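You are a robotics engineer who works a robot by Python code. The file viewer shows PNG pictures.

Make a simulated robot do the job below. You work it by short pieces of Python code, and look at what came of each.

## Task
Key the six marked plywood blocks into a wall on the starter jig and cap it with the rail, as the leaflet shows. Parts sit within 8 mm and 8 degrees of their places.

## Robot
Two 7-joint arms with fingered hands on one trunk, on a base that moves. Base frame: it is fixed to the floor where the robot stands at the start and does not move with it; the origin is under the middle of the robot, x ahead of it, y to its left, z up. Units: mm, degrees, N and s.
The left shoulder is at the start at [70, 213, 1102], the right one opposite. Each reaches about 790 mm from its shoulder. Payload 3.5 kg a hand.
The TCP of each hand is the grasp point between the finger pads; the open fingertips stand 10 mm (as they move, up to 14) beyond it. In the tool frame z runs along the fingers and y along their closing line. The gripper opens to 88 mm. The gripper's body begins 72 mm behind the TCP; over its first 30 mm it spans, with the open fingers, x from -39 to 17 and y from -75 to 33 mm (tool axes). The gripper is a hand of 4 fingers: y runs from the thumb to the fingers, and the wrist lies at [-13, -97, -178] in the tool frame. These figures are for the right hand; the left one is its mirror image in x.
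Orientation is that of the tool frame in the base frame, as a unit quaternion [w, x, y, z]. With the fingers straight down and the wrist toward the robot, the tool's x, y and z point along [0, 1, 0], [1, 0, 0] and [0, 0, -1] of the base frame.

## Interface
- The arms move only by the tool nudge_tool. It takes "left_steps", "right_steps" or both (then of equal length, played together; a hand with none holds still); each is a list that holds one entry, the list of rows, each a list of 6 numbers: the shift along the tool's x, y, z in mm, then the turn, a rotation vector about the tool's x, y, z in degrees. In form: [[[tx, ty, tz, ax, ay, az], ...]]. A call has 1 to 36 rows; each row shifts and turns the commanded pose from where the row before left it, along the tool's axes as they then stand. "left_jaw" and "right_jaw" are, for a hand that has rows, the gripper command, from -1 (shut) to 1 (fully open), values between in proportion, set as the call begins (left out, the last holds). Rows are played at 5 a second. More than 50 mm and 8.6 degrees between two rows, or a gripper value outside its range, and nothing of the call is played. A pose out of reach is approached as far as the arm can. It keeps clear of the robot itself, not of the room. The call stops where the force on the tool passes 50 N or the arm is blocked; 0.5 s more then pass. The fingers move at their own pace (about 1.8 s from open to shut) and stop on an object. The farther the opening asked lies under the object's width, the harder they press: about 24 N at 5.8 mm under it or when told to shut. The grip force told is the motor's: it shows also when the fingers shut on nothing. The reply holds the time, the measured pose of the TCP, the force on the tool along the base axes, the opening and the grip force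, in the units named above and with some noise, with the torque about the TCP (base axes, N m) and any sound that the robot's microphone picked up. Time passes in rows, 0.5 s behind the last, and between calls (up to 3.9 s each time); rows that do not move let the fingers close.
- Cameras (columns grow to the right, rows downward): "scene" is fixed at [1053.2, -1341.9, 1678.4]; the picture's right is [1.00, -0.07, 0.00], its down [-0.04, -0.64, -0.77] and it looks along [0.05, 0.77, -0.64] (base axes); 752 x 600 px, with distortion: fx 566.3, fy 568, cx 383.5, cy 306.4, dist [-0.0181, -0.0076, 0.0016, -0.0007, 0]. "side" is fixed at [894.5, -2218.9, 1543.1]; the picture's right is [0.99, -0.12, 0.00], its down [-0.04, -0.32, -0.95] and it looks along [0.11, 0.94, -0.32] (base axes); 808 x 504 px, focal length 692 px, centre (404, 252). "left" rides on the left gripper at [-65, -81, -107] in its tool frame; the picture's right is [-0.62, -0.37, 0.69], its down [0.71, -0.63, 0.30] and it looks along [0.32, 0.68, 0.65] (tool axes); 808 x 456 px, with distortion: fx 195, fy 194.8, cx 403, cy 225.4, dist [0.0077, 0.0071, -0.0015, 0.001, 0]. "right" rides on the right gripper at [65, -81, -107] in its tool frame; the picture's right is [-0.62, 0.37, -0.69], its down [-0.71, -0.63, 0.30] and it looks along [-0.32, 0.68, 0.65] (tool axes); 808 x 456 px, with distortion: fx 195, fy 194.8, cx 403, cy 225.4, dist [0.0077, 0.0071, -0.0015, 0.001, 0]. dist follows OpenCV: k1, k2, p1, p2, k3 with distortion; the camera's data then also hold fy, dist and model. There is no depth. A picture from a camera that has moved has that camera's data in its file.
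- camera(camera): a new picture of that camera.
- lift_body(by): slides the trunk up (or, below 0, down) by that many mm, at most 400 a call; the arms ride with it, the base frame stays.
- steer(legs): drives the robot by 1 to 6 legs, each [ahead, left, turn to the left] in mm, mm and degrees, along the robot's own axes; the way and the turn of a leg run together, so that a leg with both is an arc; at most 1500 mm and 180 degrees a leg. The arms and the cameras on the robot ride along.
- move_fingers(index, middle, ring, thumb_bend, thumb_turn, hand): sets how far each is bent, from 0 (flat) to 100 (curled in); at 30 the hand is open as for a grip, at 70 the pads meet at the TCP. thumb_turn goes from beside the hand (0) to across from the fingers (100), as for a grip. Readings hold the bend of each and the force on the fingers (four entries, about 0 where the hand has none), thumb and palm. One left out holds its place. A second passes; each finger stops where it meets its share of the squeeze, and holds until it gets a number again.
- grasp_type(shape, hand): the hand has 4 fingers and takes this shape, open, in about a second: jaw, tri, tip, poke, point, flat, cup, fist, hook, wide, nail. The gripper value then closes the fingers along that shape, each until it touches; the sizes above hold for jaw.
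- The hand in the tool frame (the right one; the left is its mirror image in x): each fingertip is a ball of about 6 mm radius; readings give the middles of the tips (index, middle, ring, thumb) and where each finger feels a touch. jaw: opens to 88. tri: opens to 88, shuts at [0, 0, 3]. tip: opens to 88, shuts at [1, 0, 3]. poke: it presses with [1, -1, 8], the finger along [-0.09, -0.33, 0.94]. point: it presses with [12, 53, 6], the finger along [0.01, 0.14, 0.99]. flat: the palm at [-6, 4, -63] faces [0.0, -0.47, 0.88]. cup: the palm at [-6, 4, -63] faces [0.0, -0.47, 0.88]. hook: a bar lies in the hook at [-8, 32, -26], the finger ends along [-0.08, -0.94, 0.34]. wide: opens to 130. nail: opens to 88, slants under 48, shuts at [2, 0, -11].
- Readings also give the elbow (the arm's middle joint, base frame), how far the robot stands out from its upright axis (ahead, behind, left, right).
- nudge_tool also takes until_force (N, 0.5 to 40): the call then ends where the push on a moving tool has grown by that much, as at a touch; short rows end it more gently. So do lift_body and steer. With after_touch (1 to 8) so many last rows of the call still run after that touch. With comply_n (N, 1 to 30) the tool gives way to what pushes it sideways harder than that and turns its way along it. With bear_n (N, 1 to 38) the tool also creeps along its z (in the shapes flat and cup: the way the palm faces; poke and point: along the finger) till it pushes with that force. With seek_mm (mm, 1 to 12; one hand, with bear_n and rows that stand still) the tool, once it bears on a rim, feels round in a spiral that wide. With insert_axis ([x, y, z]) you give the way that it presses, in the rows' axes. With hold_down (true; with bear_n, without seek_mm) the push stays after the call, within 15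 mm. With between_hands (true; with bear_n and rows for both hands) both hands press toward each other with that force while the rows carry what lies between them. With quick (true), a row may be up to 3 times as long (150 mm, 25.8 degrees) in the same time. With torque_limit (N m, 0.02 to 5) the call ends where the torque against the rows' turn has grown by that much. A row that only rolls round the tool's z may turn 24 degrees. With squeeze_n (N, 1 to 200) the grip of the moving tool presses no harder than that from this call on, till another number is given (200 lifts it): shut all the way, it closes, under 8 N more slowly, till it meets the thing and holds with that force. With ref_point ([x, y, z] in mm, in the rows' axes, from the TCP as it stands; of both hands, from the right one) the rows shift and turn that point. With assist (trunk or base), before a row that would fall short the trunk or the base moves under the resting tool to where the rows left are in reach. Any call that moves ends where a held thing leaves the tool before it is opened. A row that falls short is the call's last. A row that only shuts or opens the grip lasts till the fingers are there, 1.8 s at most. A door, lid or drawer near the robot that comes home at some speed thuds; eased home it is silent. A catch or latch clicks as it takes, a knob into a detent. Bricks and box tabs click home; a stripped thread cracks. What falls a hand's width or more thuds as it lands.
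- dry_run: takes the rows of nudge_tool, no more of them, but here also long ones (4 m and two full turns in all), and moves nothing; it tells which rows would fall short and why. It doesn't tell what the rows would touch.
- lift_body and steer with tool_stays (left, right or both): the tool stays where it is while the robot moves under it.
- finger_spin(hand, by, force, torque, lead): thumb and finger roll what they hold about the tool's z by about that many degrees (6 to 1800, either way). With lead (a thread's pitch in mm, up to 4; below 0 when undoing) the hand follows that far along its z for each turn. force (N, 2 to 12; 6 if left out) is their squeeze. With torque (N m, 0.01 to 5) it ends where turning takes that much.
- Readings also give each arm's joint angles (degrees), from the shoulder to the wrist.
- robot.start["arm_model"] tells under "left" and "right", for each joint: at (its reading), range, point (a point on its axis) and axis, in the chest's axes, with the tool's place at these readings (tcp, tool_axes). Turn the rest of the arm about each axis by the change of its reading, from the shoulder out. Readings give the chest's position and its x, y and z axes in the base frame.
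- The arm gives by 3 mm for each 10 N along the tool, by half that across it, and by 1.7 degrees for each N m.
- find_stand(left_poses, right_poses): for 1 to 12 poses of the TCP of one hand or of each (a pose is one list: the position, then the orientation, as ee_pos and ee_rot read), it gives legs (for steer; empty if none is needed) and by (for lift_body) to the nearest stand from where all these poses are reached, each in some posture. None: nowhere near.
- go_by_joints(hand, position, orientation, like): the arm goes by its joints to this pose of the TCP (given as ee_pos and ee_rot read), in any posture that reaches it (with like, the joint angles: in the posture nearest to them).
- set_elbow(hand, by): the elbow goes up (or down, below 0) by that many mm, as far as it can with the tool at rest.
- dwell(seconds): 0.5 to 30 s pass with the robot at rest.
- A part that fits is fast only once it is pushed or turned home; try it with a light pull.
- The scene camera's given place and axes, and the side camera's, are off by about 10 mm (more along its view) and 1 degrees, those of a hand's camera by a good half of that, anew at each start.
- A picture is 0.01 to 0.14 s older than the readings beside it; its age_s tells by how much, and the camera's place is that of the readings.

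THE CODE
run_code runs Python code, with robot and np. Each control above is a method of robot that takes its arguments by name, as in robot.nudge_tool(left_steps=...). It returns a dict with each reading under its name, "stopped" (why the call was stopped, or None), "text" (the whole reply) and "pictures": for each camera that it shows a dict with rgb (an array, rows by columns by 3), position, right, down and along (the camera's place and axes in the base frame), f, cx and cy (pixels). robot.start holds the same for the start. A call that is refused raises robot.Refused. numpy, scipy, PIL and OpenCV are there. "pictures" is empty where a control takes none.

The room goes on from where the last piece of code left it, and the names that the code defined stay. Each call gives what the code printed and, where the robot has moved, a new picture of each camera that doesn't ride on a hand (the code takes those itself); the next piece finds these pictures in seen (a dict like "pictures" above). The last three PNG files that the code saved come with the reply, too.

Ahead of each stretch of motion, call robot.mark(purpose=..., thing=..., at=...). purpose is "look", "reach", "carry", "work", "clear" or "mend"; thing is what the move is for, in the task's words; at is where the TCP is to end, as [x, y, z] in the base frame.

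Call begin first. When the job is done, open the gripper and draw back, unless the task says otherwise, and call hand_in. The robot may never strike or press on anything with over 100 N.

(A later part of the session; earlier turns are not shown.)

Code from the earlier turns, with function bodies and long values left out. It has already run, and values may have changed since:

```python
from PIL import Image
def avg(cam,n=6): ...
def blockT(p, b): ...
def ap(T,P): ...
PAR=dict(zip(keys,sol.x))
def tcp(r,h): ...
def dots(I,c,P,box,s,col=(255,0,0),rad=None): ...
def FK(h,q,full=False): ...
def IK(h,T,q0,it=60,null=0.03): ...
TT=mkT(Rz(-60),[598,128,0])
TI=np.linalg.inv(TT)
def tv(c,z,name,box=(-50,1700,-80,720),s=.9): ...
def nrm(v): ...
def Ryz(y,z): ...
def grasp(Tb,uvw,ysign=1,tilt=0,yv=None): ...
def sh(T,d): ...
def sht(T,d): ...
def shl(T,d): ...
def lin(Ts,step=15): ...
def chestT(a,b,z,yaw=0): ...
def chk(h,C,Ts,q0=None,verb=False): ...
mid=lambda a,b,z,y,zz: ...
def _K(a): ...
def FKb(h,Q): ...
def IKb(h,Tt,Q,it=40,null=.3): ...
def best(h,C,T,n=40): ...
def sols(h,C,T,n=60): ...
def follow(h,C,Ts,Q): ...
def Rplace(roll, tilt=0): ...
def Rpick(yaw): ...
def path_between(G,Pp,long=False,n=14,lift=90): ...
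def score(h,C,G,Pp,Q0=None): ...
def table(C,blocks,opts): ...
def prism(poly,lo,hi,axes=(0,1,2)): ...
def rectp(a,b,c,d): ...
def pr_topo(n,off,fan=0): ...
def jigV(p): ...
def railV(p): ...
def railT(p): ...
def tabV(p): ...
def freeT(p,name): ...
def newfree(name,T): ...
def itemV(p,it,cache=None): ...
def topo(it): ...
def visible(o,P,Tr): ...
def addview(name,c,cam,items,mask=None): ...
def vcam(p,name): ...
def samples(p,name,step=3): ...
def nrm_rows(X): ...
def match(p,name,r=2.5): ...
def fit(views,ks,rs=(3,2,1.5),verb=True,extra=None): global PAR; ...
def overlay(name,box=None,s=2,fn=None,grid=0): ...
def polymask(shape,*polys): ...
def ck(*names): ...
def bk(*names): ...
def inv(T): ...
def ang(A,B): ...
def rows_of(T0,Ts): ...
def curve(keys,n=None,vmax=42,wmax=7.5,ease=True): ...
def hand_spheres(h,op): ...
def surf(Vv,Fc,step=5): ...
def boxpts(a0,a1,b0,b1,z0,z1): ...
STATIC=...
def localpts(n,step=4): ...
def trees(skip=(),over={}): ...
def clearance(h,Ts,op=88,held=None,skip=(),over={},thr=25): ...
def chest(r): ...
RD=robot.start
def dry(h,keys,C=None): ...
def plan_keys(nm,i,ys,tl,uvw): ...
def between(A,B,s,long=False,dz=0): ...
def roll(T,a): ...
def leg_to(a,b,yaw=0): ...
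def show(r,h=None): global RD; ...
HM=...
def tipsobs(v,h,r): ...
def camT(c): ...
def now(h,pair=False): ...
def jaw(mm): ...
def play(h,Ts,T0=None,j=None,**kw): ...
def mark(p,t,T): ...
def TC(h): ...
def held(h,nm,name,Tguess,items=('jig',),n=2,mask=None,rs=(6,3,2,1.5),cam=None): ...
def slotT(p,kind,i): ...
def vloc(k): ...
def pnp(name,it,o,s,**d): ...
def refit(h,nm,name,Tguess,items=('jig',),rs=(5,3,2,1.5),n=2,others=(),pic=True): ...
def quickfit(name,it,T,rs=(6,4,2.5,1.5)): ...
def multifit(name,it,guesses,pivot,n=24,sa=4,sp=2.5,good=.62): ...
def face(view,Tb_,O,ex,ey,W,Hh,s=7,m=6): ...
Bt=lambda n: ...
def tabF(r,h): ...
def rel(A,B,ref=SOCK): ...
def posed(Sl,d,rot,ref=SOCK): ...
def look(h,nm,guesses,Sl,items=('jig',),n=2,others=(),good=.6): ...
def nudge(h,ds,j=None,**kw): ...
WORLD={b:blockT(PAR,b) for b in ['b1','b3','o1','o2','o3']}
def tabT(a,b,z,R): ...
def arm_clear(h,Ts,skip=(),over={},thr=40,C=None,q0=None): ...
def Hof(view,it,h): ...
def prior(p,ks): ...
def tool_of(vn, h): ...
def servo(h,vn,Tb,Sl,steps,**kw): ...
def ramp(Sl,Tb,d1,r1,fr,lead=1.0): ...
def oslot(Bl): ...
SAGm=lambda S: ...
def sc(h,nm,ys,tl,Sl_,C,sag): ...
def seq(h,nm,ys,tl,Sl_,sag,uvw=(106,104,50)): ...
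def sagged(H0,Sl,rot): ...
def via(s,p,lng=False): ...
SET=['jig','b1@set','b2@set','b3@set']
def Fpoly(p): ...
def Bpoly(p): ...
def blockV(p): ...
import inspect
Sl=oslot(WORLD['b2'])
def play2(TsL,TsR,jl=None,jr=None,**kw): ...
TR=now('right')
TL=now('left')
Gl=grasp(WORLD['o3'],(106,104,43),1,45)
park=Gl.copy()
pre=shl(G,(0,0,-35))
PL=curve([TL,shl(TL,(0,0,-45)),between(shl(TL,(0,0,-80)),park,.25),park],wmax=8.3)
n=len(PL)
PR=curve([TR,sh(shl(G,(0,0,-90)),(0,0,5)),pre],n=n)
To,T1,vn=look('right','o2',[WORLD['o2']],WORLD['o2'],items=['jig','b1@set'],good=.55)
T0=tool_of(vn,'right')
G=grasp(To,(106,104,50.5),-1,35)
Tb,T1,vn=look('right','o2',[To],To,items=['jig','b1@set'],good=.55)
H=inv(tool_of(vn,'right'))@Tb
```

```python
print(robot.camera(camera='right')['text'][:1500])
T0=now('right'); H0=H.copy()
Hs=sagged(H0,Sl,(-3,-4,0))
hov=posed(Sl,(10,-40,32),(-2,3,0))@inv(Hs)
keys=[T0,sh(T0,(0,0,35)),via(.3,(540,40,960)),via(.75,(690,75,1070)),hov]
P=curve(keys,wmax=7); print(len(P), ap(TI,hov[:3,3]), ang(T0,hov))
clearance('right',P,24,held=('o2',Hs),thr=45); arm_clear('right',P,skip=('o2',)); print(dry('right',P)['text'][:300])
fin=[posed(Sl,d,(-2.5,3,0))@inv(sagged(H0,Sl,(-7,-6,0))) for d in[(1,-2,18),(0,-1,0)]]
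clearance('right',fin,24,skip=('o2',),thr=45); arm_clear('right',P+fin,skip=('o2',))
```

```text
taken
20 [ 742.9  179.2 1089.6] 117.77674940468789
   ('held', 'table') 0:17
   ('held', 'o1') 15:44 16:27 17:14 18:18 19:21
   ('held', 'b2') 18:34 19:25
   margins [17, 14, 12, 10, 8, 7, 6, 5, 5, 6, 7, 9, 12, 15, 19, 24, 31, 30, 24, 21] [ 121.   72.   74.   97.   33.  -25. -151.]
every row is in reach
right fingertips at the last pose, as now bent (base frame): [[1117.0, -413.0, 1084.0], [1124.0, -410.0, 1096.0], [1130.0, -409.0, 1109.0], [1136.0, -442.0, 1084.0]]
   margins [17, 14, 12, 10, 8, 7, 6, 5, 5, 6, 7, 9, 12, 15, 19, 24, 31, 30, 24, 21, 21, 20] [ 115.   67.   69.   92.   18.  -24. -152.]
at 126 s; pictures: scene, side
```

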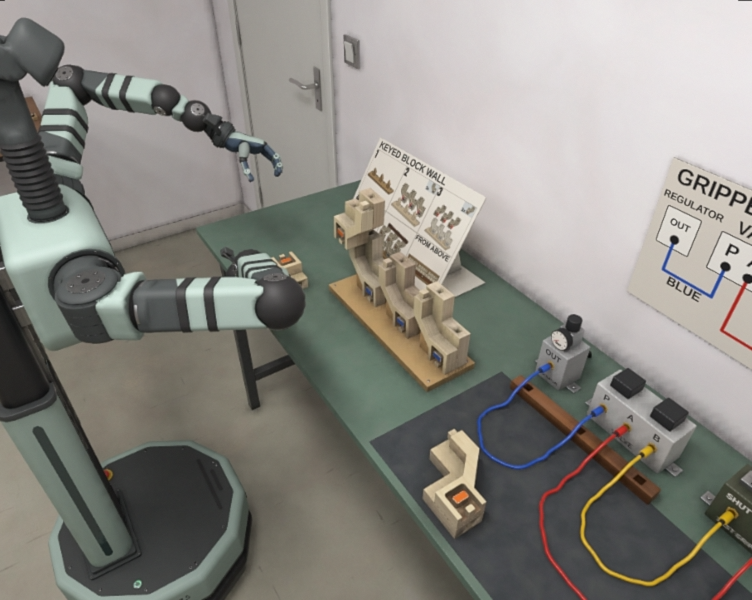

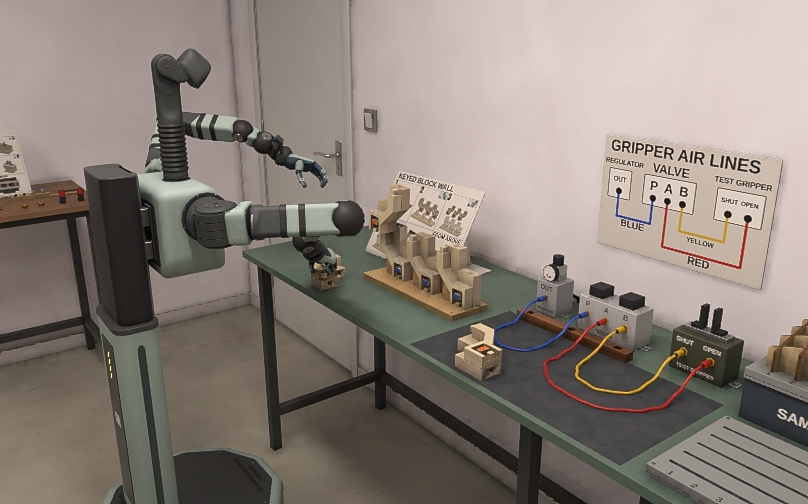

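```python
r=show(robot.dwell(seconds=.5),'right')
hov=posed(Sl,(13,-42,32),(-2,3,0))@inv(Hs)
keys=[T0,sh(T0,(0,0,35)),via(.3,(560,62,965)),via(.75,(735,85,1070)),hov]
P=curve(keys,wmax=7); print(len(P), ap(TI,hov[:3,3]), ang(T0,hov))
clearance('right',P,24,held=('o2',Hs),thr=45); arm_clear('right',P,skip=('o2',)); print(dry('right',P)['text'][:100])
```

```text
t=126.8 stopped=None
 right: tab [455.4  42.4 851.6] F [-0.6, -0.6, 0.8] Tq [-0.01, -0.03, 0.06] w 19.7 gf 24.6 ff [12.0, 6.6, 3.2, 0.0, 21.8, 0.0] q [ 94  38  69 126  32  42 -10] {'left_mean force': [-0.15, 0.11, -0.38], 'right_mean force': [-0.06, -0.48, 0.82], 'right_touch': [[5.2, 11.8, 2.7], [-10.3, 11.9, 2.6], [-23.5, 11.2, -0.1], [0.8, -14.8, 2.4]]}
20 [ 745.9  177.2 1089.6] 117.77674940468789
   ('held', 'table') 0:17
   ('held', 'o1') 6:40 7:38 8:38 9:39 10:41 11:43 16:35 17:25 18:25 19:24
   ('held', 'b2') 18:35 19:27
   margins [17, 14, 13, 12, 11, 11, 10, 11, 11, 13, 15, 18, 20, 23, 26, 29, 34, 29, 23, 21] [ 121.   72.   74.   97.   33.  -26. -151.]
every row is in reach
right fingertips at the last pose, as now bent (base frame): [[1117.0, -416.0,
at 127 s; pictures: scene, side
```

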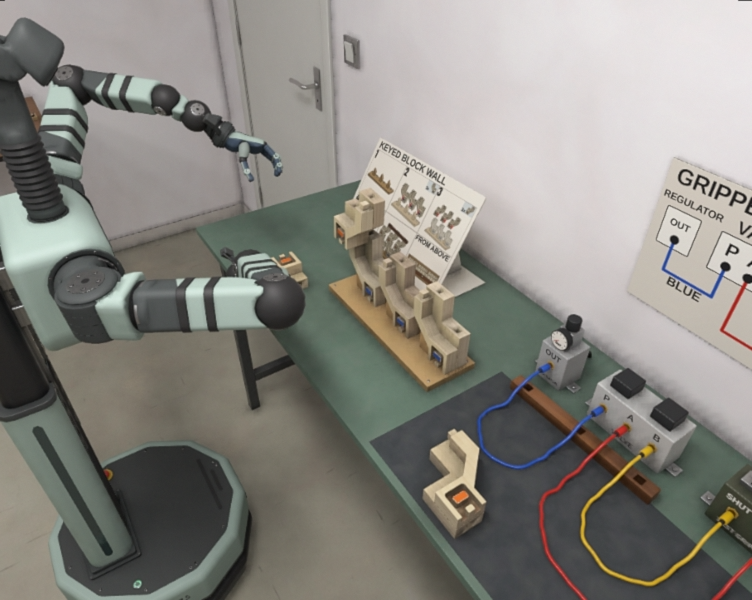

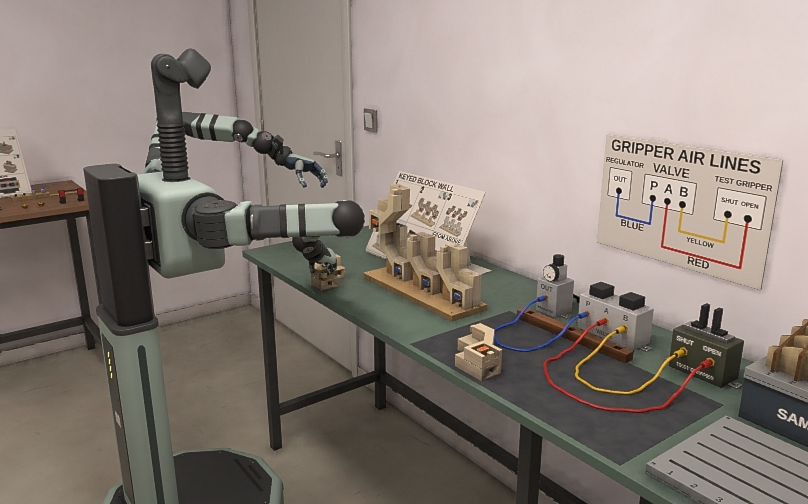

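```python
keys=[T0,sh(T0,(0,0,35)),via(.3,(568,55,958)),via(.75,(735,85,1070)),hov]
P=curve(keys,wmax=7)
mark('carry','second orange block',Sl@inv(Hs))
r=play('right',P,T0)
Tn=now('right')
Tb,T1,vn=look('right','o2',[Tn@Hs,Tn@H0,Tn@sagged(H0,Sl,(-7,-6,0)),Tn@sagged(H0,Sl,(3,-4,0))],Sl,items=SET,good=.62)
overlay(vn,None,1.5,'a.png')
c=avg('left',2); Image.fromarray(c['rgb'].astype(np.uint8)).resize((1616,912)).save('b.png')
```

```text
t=131.8 stopped=None
 right: tab [ 748.5  177.9 1090.1] F [-1.3, 0.1, -2.2] Tq [-0.2, 0.02, 0.01] w 18.6 gf 24.1 ff [11.9, 5.8, 4.2, 0.0, 21.9, 0.1] q [ 120   73   76   97   34  -26 -152] {'right_touch': [[6.8, 11.7, 2.7], [-9.3, 12.1, 3.4], [-24.1, 13.1, 0.7], [-0.2, -15.6, 2.5]], "right joints allow a turn about the tool's z of": [110.0, -20.0]}
  off target [2.9 0.7 1. ] 0.34 rows 20
score 0.78 of 4 [0.78, 0.36, 0.27, 0.2]
R69 to slot ('d', array([ 22.5, -27. ,  31.3]), 'rot', array([ 1.7,  1.6, -5. ])) TCP in part [105.3 107.3  51.7]
at 132 s; pictures: scene, side, a.png, b.png
```

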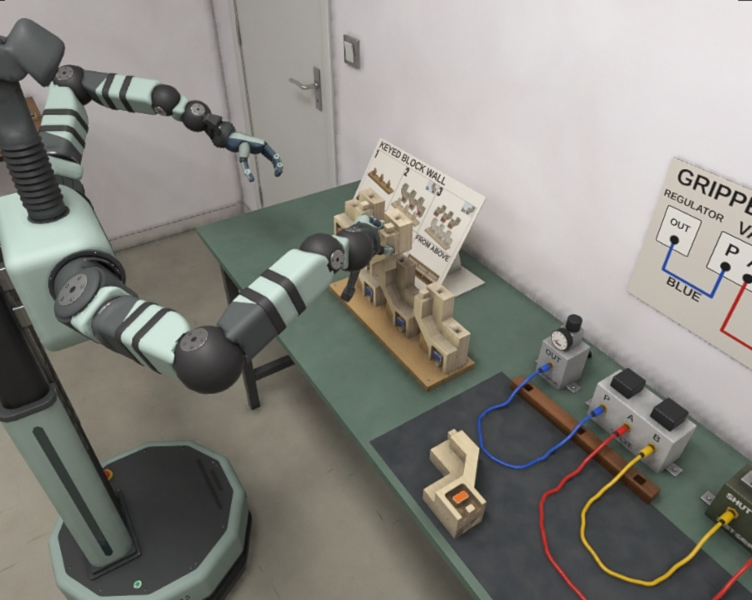

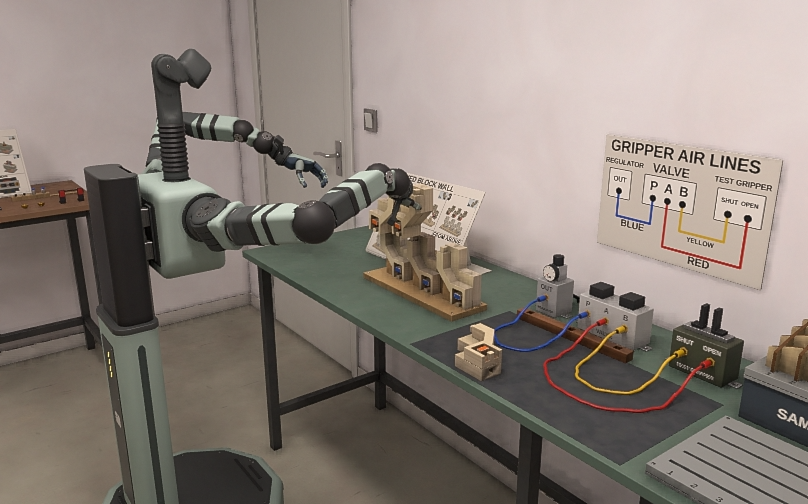

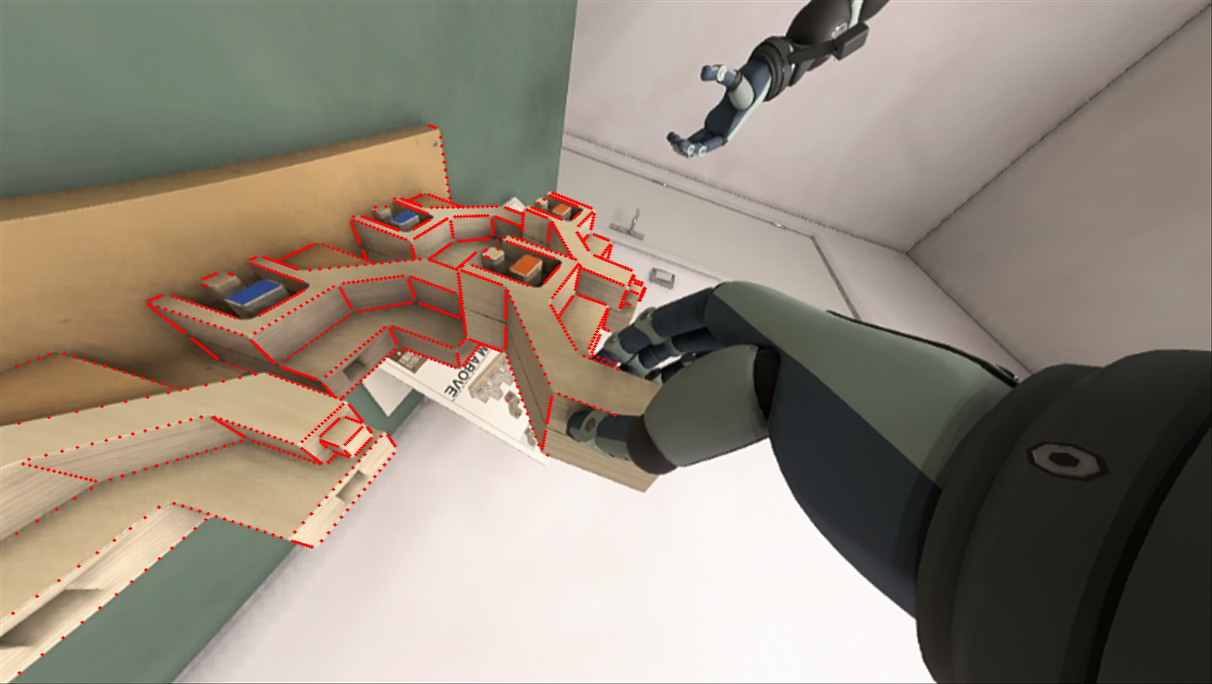

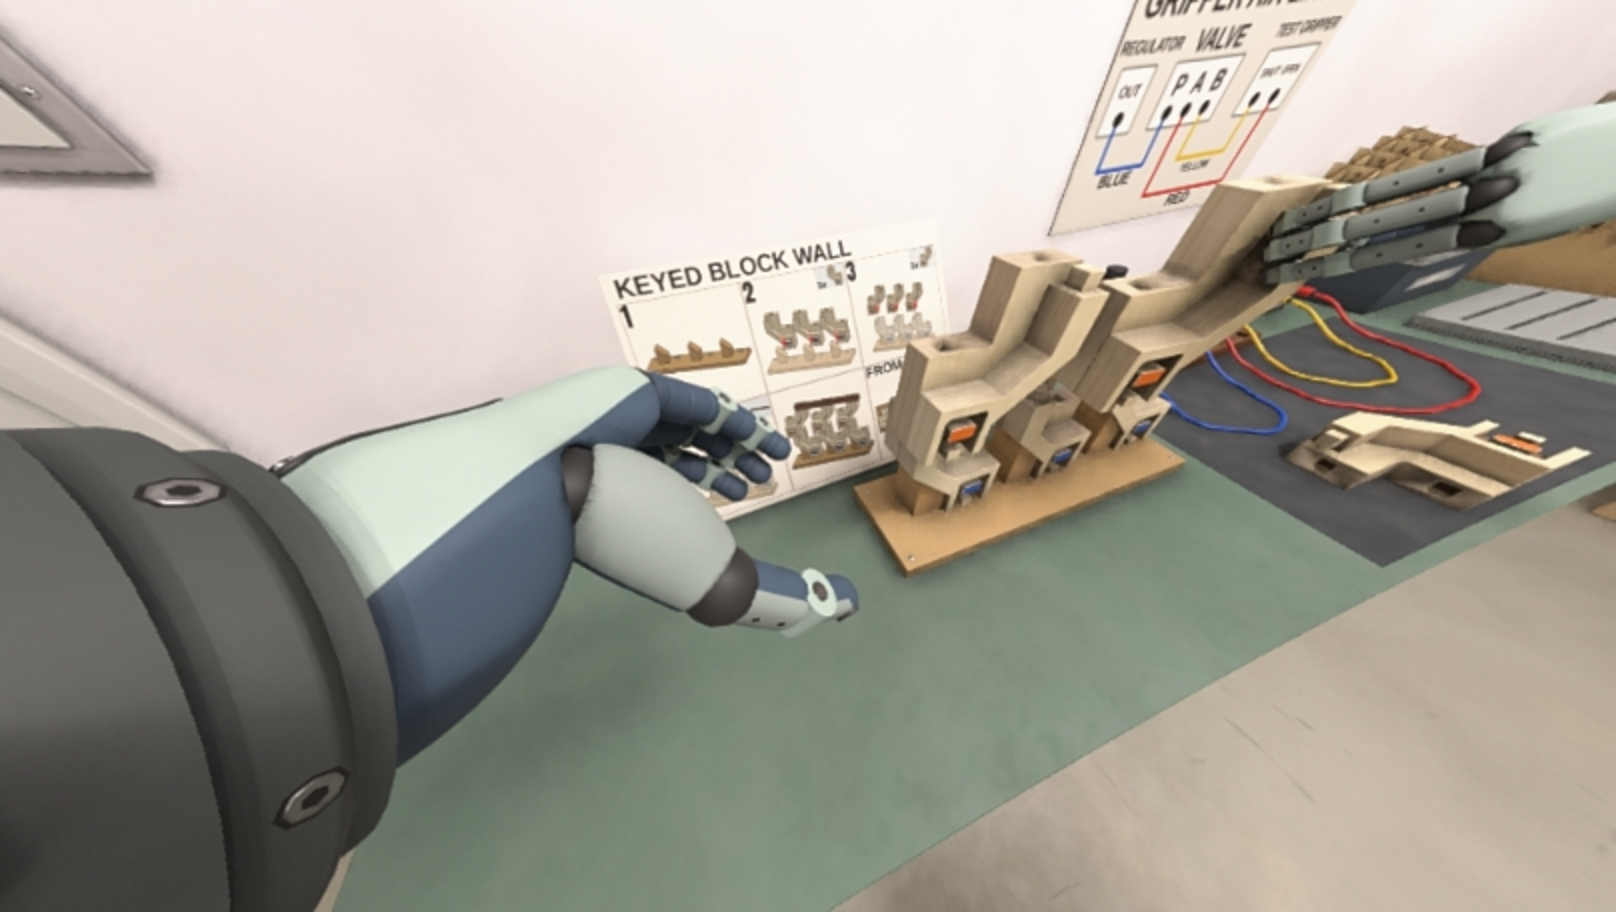

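```python
mL=HM['left'].copy(); print(mL.dtype,mL.max(), mL[400,50], mL[50,700])
mm=polymask([(622,95),(700,70),(808,45),(808,130),(700,140),(628,148)]) if False else None
st=ramp(Sl,Tb,(2.5,-1.5,18.5),(-2.5,3,0),[.15,.4,.65,.85,.96,1],1.1)
H=inv(tool_of(vn,'right'))@Tb
clearance('right',[posed(Sl,d,ro)@inv(H) for d,ro in st],20,held=('o2',H),thr=20)
```

```text
uint8 1 1 0
   ('held', 'b2') 0:16 1:12 2:9 3:6 4:4 5:3
   ('held', 'o1') 2:19 3:16 4:15 5:15
at 132 s; pictures: none, as the robot has not moved
```

```python
mL=HM['left']|polymask((456,808),[(618,95),(700,65),(808,40),(808,135),(700,143),(620,152)])
OL=[('left',mL,SET)]
r,H=servo('right',vn,Tb,Sl,st)
Tb,T1,vn=look('right','o2',[now('right')@H,posed(Sl,*st[-1])],Sl,items=SET,others=OL,good=.62,n=3)
overlay(vn,(230,100,480,330),4,'a.png'); overlay(vn+'le',(420,70,700,300),4,'b.png')
```

```text
t=133.3 stopped=None
 right: tab [ 734.6  218.  1076.9] F [0.0, -1.1, -3.3] Tq [-0.17, 0.01, -0.01] w 18.6 gf 24.1 ff [11.9, 5.6, 4.8, 0.0, 22.6, 0.0] q [ 116   62   74   82   30  -36 -152] {'right_touch': [[7.3, 11.6, 2.9], [-9.3, 12.7, 2.8], [-23.0, 13.0, -0.7], [0.3, -15.2, 3.0]], "right joints allow a turn about the tool's z of": [120.0, -120.0]}
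  F,T table (array([ 1. , -0.6, -3.3]), array([ -93.7, -142.2,  -10. ]))
score 0.76 of 2 [0.76, 0.76]
R70 to slot ('d', array([ 0.5,  0.7, 18.5]), 'rot', array([-1.7,  3.9, -0.6])) TCP in part [103.2 104.9  50.6]
at 133 s; pictures: scene, side, a.png, b.png
```

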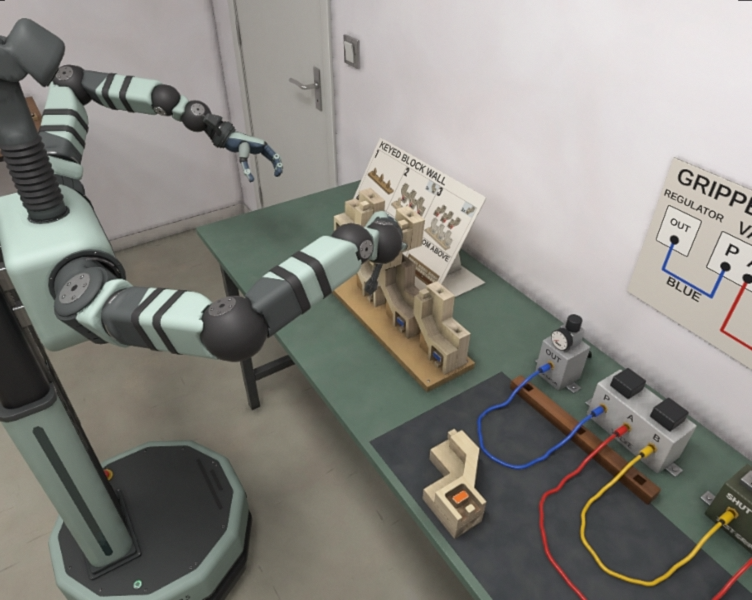

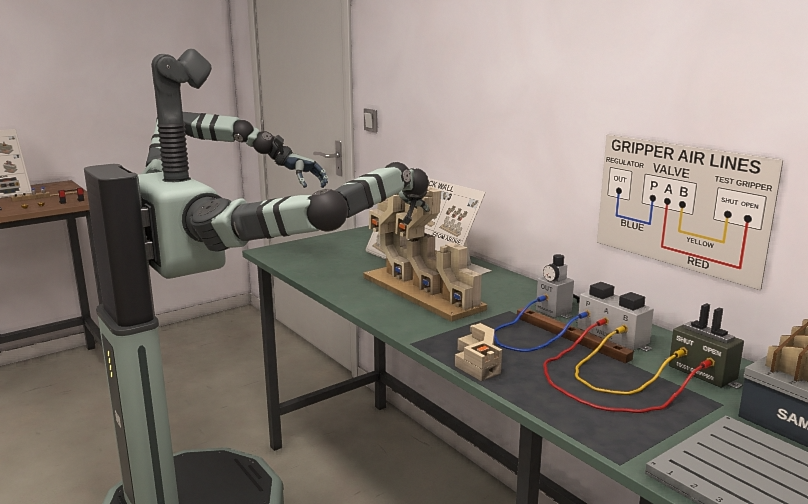

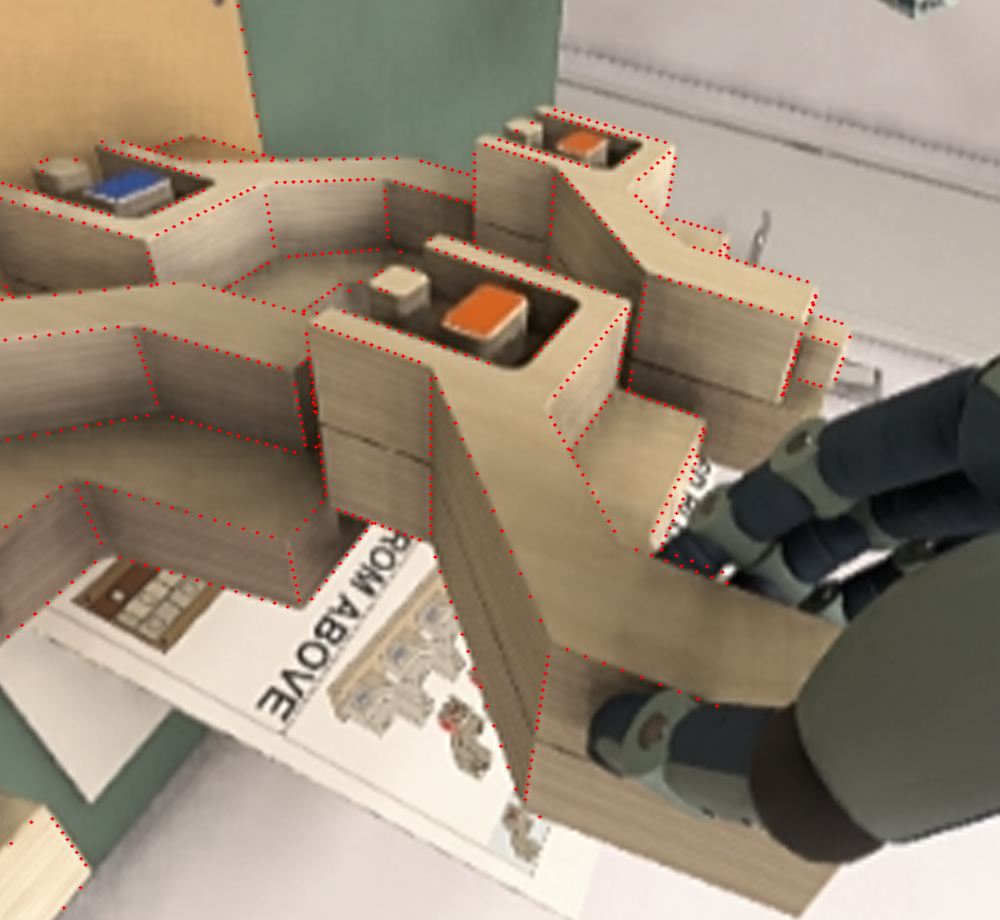

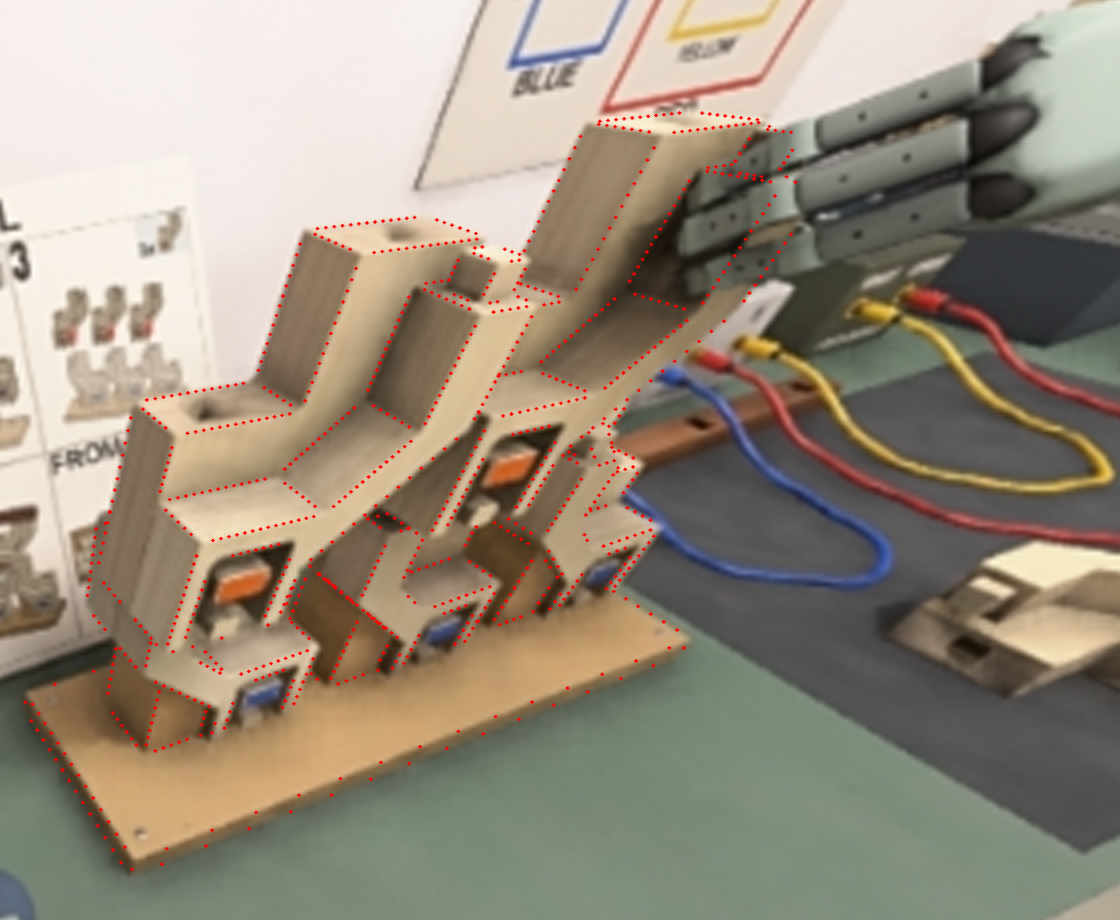

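```python
ro=(-2,3.2,0)
r,H=servo('right',vn,Tb,Sl,[((1.2,-1.4,18),ro),((1.4,-2.0,16.5),ro),((1.4,-2.0,15.2),ro),((1.4,-2.0,15.2),ro)])
Tb,T1,vn=look('right','o2',[now('right')@H],Sl,items=SET,others=OL,good=.62,n=3)
Tb2,T1,vn2=look('right','o2',[Tb],Sl,items=['b2@set'],good=.62,n=3)
```

```text
t=134.4 stopped=None
 right: tab [ 734.5  217.2 1074.8] F [0.3, -0.7, -2.0] Tq [-0.21, 0.0, 0.03] w 18.6 gf 23.9 ff [12.0, 5.6, 4.8, 0.0, 22.6, 0.0] q [ 117   62   73   82   32  -37 -153] {'right_touch': [[7.4, 11.2, 2.3], [-10.0, 12.4, 2.8], [-22.4, 13.4, -0.4], [1.5, -15.9, 3.4]], "right joints allow a turn about the tool's z of": [120.0, -110.0]}
  F,T table (array([ 0.8, -0.1, -2. ]), array([-105. , -181.9,   30. ]))
score 0.76 of 1 [0.76]
R71 to slot ('d', array([ 2.9, -1.7, 15.2]), 'rot', array([-2.2,  2.8, -0.1])) TCP in part [104.7 106.8  51.1]
score 0.77 of 1 [0.77]
R72 to slot ('d', array([ 2.4, -1.4, 14.8]), 'rot', array([-2.3,  2.8, -0.1])) TCP in part [105.1 107.2  51.7]
at 134 s; pictures: scene, side
```

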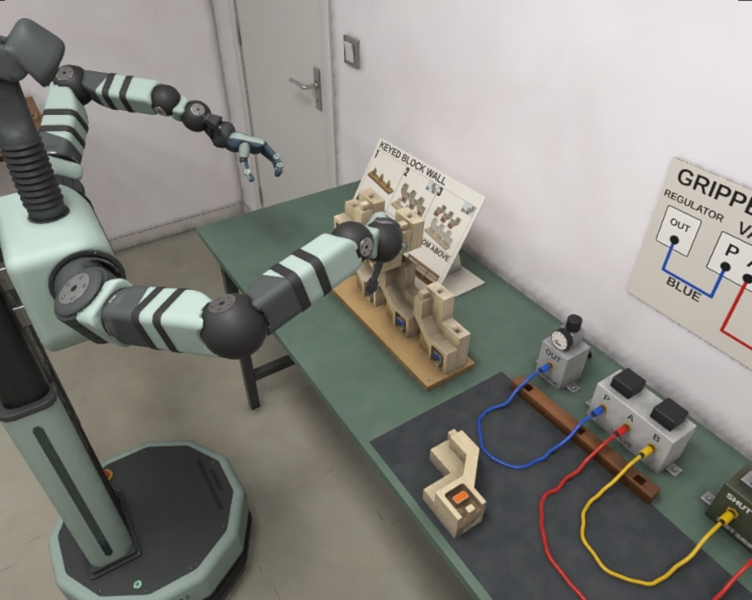

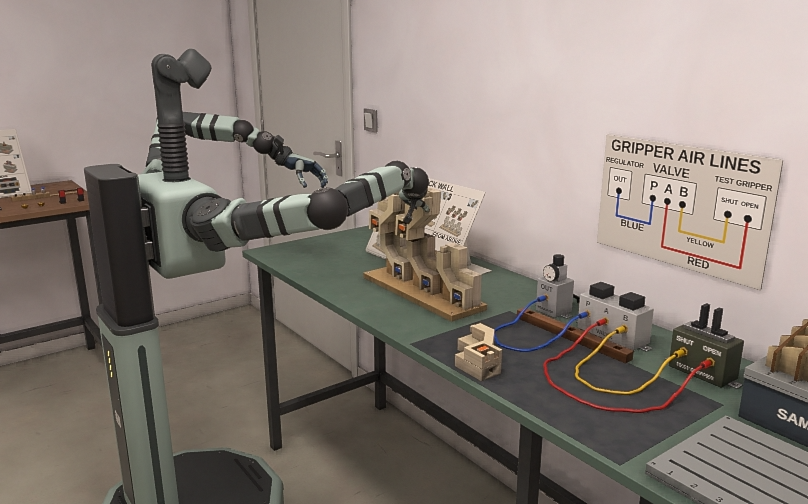

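```python
vn=vn2 if False else 'R71'
Tb=freeT(PAR,'o2@R71'); ro=(-2.2,2.8,0)
r,H=servo('right',vn,Tb,Sl,[((1.6,-.4,15.0),ro),((1.0,0,14.4),ro),((.5,0,13.4),ro),((.1,-.2,12.2),ro),((0,-.4,10.5),ro),((0,-.4,10.5),ro)],until_force=5)
Tb,T1,vn=look('right','o2',[now('right')@H,Tb],Sl,items=SET,others=OL,good=.7,n=3)
```

```text
t=136.2 stopped=None
 right: tab [ 731.5  218.  1070.8] F [0.6, -0.7, -2.9] Tq [-0.26, -0.06, -0.04] w 19.0 gf 23.6 ff [13.3, 5.6, 4.3, 0.0, 24.2, 0.0] q [ 117   62   73   82   31  -36 -153] {'right_touch': [[3.2, 12.4, 2.6], [-8.9, 11.7, 3.4], [-23.3, 12.3, 0.5], [2.0, -15.6, 2.6]], "right joints allow a turn about the tool's z of": [120.0, -110.0]}
  F,T table (array([ 0.9,  0.2, -2.9]), array([ -78. , -255.2,  -40. ]))
score 0.79 of 2 [0.79, 0.78]
R73 to slot ('d', array([-0.3, -1.1, 10.7]), 'rot', array([-4. ,  3.5, -2.2])) TCP in part [104.4 106.1  49.8]
at 136 s; pictures: scene, side
```

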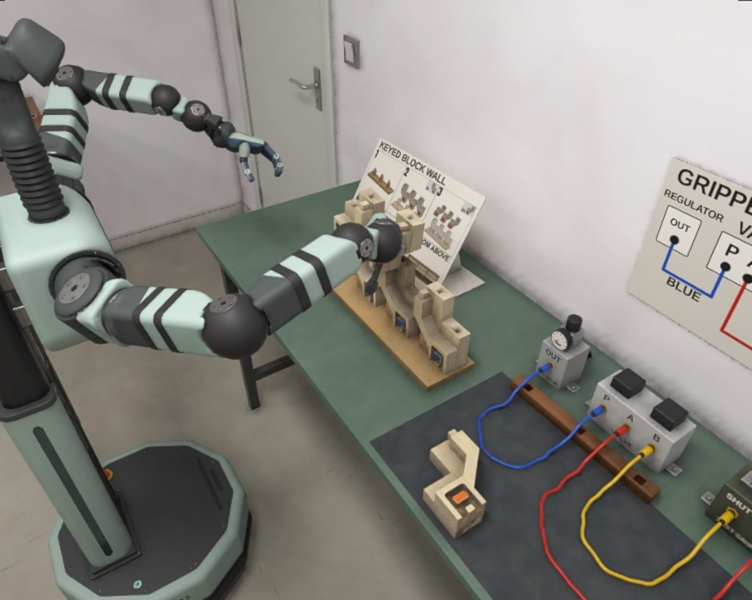

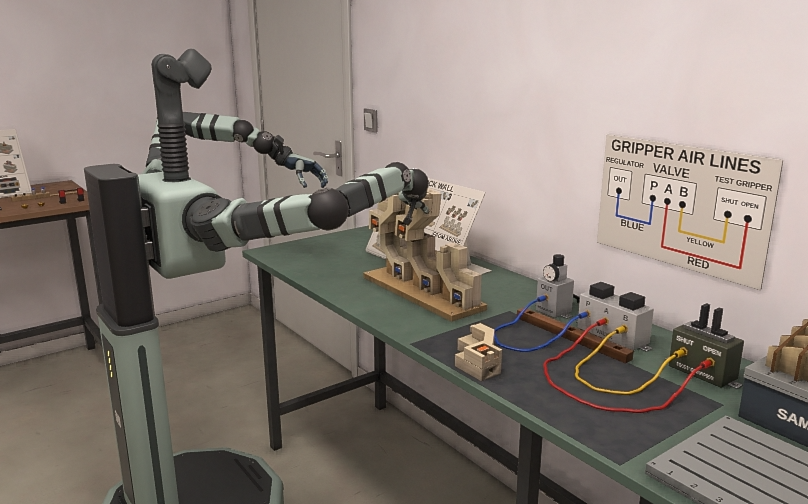

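```python
st=ramp(Sl,Tb,(-.3,-.9,-.6),(0,.5,0),[.12,.28,.46,.64,.8,.92,1,1],1.5)
r,H=servo('right',vn,Tb,Sl,st,until_force=8)
Tb,T1,vn=look('right','o2',[now('right')@H,posed(Sl,(0,-1,0),(0,.5,0))],Sl,items=SET,others=OL,good=.7,n=3)
```

```text
t=137.9 stopped=None
 right: tab [ 726.4  214.9 1062.2] F [0.0, -1.3, -1.9] Tq [-0.18, -0.05, -0.02] w 18.5 gf 24.7 ff [12.6, 5.8, 4.9, 0.0, 24.2, 0.0] q [ 116   63   72   85   29  -34 -157] {'right_touch': [[3.4, 11.6, 2.8], [-9.5, 12.4, 2.6], [-23.3, 12.0, 0.2], [0.7, -15.7, 2.5]], "right joints allow a turn about the tool's z of": [130.0, -100.0]}
  F,T table (array([ 1.1, -0.7, -1.9]), array([ -46.7, -180.9,  -20. ]))
score 0.79 of 2 [0.79, 0.79]
R74 to slot ('d', array([-0.4, -1.2,  0.5]), 'rot', array([-0.3,  0.6,  0.2])) TCP in part [104.6 105.   51.4]
at 138 s; pictures: scene, side
```

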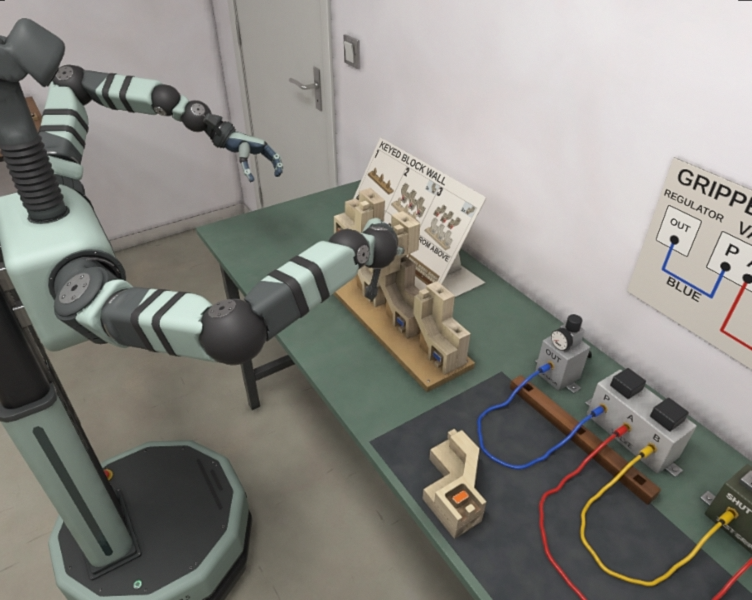

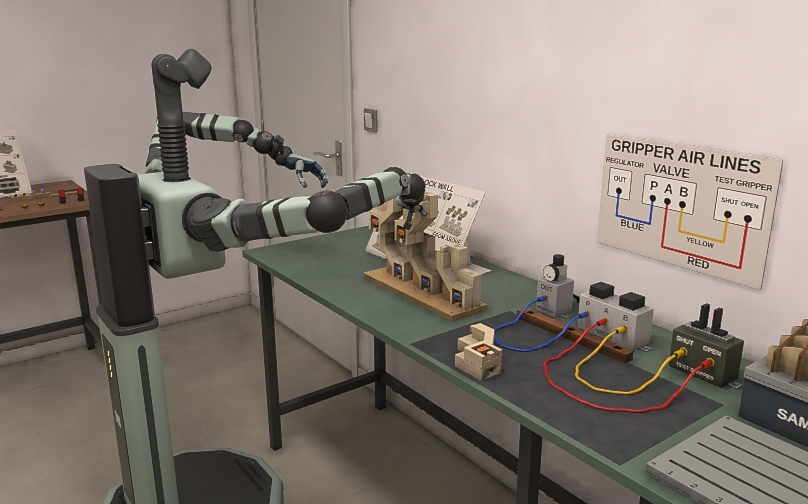

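```python
T=now('right'); mark('work','second orange block',sht(T,(-.8,.5,-2.4)))
r=nudge('right',[(-.4,.25,-1.2),(-.4,.25,-1.2),(0,0,0)],until_force=9)
mark('clear','second orange block',shl(T,(0,0,-60)))
r=nudge('right',[(0,0,0)],j=jaw(60))
Tb,T1,vn=look('right','o2',[posed(Sl,(-.5,-.6,1.5),(.6,4.1,0)),Tb],Sl,items=SET,others=OL,good=.7,n=3)
overlay(vn,None,1.5,'a.png')
```

```text
t=138.7 stopped=None
 right: tab [ 726.7  213.5 1059.3] F [1.3, -2.9, 0.9] Tq [-0.17, -0.06, -0.03] w 18.5 gf 23.2 ff [12.4, 5.5, 4.8, 0.1, 25.1, 0.0] q [ 116   63   72   85   28  -34 -157] {'right_touch': [[2.6, 12.6, 2.7], [-8.2, 12.4, 3.6], [-23.1, 12.2, -0.2], [0.6, -15.9, 3.6]], "right joints allow a turn about the tool's z of": [130.0, -100.0]}
  F,T table (array([ 3.2, -0.3,  0.9]), array([ -33. , -177.2,  -30. ]))
t=141.7 stopped=None
 right: tab [ 726.3  213.1 1060.1] F [-0.1, -0.8, 0.2] Tq [0.04, 0.02, 0.02] w 61.1 gf 0.3 ff [0.0, 0.0, 0.1, 0.0, 0.0, 0.0] q [ 116   63   72   86   28  -34 -157] {'left_mean force': [0.07, 0.0, 0.25], 'right_mean force': [0.03, -0.15, -0.55], "right joints allow a turn about the tool's z of": [130.0, -100.0]}
  F,T table (array([ 0.1, -0. , -0.6]), array([ 2.7, 44.6, 20. ]))
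score 0.77 of 2 [0.77, 0.77]
R75 to slot ('d', array([-1.3, -0.7,  1. ]), 'rot', array([ 0.2,  3.6, -0.5])) TCP in part [ 97.6 109.5  50.4]
at 142 s; pictures: scene, side, a.png
```

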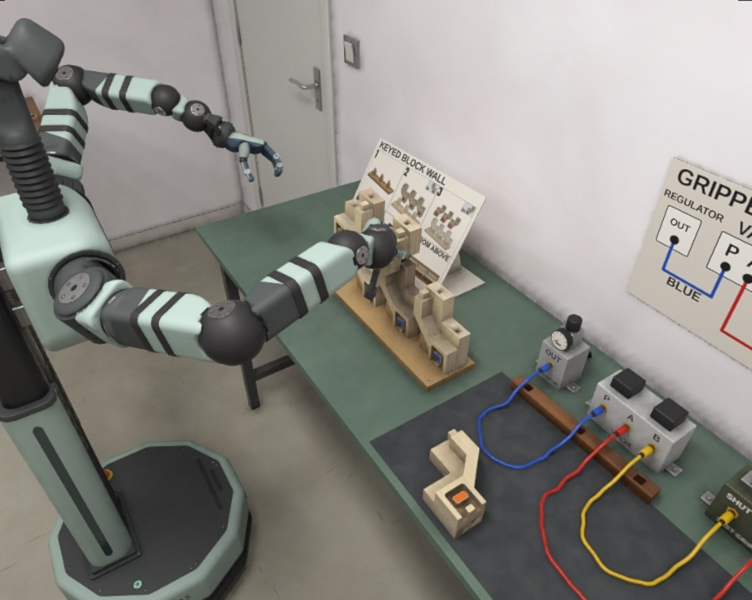

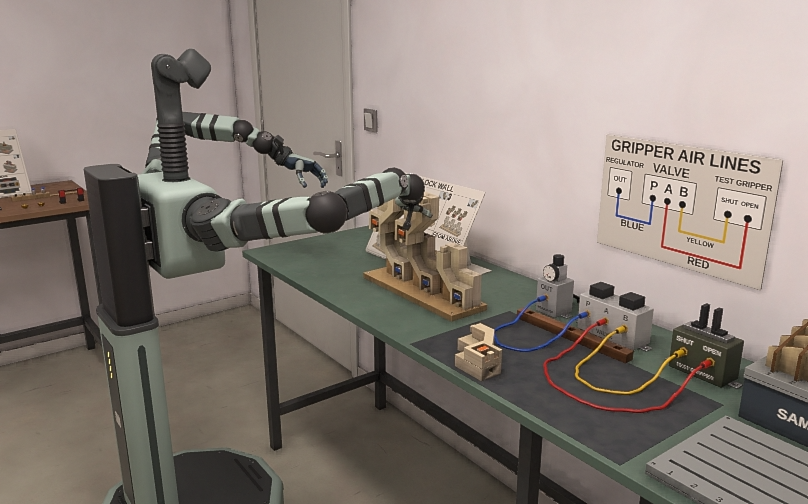

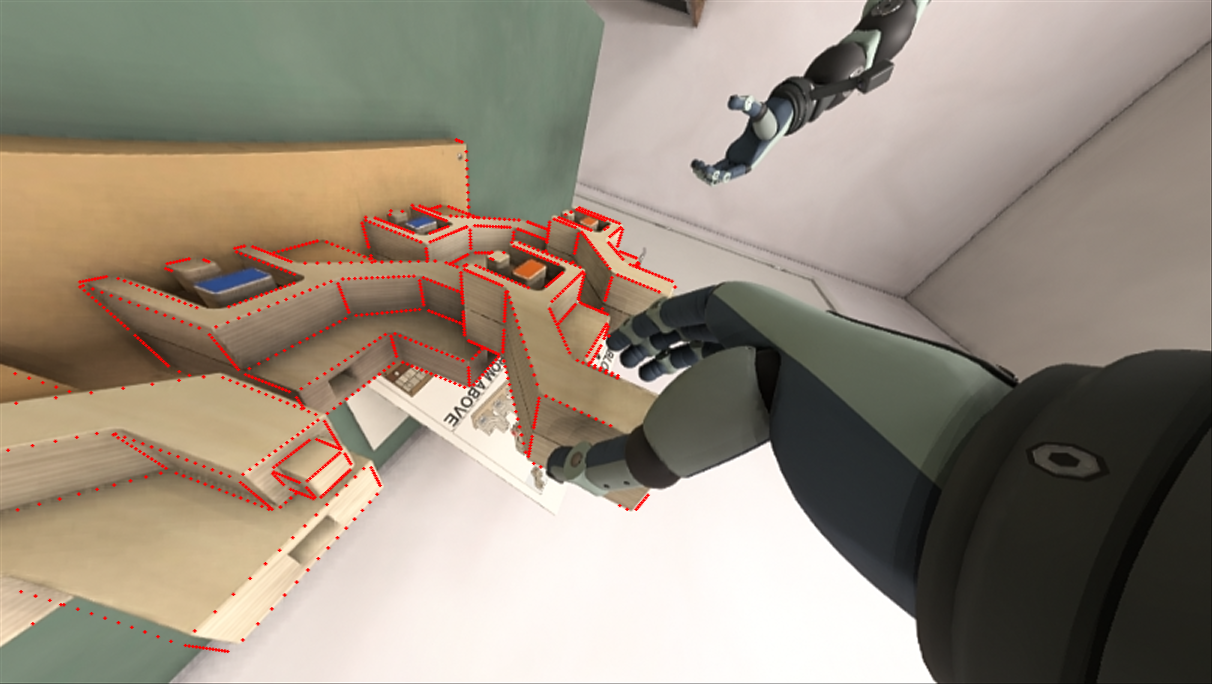

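```python
newfree('o2@set',Tb); WORLD['o2']=Tb.copy(); SET.append('o2@set')
print(RD['stands out'],RD['robot x, y, heading'],ap(TI,RD['chest position']),RD['trunk travel left (down, up)'])
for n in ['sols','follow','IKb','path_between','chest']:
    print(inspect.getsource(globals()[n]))
print(list(STATIC), [ (k,ap(TI,v).min(0),ap(TI,v).max(0)) for k,v in STATIC.items()])
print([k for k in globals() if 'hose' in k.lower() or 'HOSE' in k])
print([(j['range']) for j in robot.start['arm_model']['left']['joints']] if 'joints' in robot.start['arm_model']['left'] else robot.start['arm_model']['left'])
```

```text
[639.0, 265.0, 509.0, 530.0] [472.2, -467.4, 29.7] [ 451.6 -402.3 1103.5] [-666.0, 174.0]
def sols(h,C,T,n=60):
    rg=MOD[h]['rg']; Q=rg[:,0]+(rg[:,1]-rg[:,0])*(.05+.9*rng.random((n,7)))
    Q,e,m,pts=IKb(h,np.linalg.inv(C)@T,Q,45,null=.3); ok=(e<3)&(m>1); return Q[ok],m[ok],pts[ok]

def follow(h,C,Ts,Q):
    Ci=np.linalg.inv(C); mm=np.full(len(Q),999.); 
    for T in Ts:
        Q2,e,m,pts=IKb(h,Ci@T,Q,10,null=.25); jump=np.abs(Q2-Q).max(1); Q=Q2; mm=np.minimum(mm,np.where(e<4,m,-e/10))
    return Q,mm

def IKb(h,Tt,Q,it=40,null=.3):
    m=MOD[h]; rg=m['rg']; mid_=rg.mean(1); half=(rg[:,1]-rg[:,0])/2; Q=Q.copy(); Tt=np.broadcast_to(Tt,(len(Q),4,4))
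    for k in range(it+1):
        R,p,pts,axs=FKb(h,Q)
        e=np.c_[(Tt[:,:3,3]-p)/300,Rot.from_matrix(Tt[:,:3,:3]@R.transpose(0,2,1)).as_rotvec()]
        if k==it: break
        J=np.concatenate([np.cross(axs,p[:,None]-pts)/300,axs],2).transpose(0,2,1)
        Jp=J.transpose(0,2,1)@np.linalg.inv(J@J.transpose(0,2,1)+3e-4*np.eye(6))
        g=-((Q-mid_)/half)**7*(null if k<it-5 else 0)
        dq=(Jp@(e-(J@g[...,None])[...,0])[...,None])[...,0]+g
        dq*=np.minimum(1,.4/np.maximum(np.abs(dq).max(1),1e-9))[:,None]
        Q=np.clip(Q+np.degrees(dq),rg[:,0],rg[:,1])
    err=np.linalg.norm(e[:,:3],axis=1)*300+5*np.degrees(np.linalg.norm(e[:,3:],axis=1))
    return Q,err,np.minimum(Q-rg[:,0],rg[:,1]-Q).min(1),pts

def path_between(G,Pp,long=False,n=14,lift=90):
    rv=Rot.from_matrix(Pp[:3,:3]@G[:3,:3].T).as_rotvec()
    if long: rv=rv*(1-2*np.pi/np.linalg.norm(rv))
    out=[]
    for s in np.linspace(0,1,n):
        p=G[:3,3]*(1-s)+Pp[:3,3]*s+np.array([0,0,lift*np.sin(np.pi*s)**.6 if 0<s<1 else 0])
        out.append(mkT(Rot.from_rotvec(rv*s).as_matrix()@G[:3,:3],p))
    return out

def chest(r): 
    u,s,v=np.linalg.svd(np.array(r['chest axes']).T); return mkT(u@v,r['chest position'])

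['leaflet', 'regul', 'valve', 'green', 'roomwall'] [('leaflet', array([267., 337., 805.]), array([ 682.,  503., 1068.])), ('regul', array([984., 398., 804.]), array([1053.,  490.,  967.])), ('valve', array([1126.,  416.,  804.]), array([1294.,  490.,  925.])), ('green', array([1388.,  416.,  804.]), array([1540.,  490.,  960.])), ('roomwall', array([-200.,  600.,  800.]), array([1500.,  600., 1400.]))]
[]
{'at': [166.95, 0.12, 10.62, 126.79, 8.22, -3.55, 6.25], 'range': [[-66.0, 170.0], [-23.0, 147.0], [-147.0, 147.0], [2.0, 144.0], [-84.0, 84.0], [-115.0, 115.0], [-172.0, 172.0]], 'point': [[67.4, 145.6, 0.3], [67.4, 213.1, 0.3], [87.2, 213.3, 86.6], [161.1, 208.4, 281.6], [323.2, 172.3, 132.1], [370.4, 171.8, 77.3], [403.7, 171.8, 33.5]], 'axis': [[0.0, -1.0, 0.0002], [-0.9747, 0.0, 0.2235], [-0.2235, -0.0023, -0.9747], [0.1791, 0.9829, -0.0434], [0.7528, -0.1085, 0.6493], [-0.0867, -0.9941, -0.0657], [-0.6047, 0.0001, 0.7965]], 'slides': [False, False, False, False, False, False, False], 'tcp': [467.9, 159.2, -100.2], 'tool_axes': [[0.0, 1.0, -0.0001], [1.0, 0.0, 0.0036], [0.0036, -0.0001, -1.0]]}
at 142 s; pictures: none, as the robot has not moved
```

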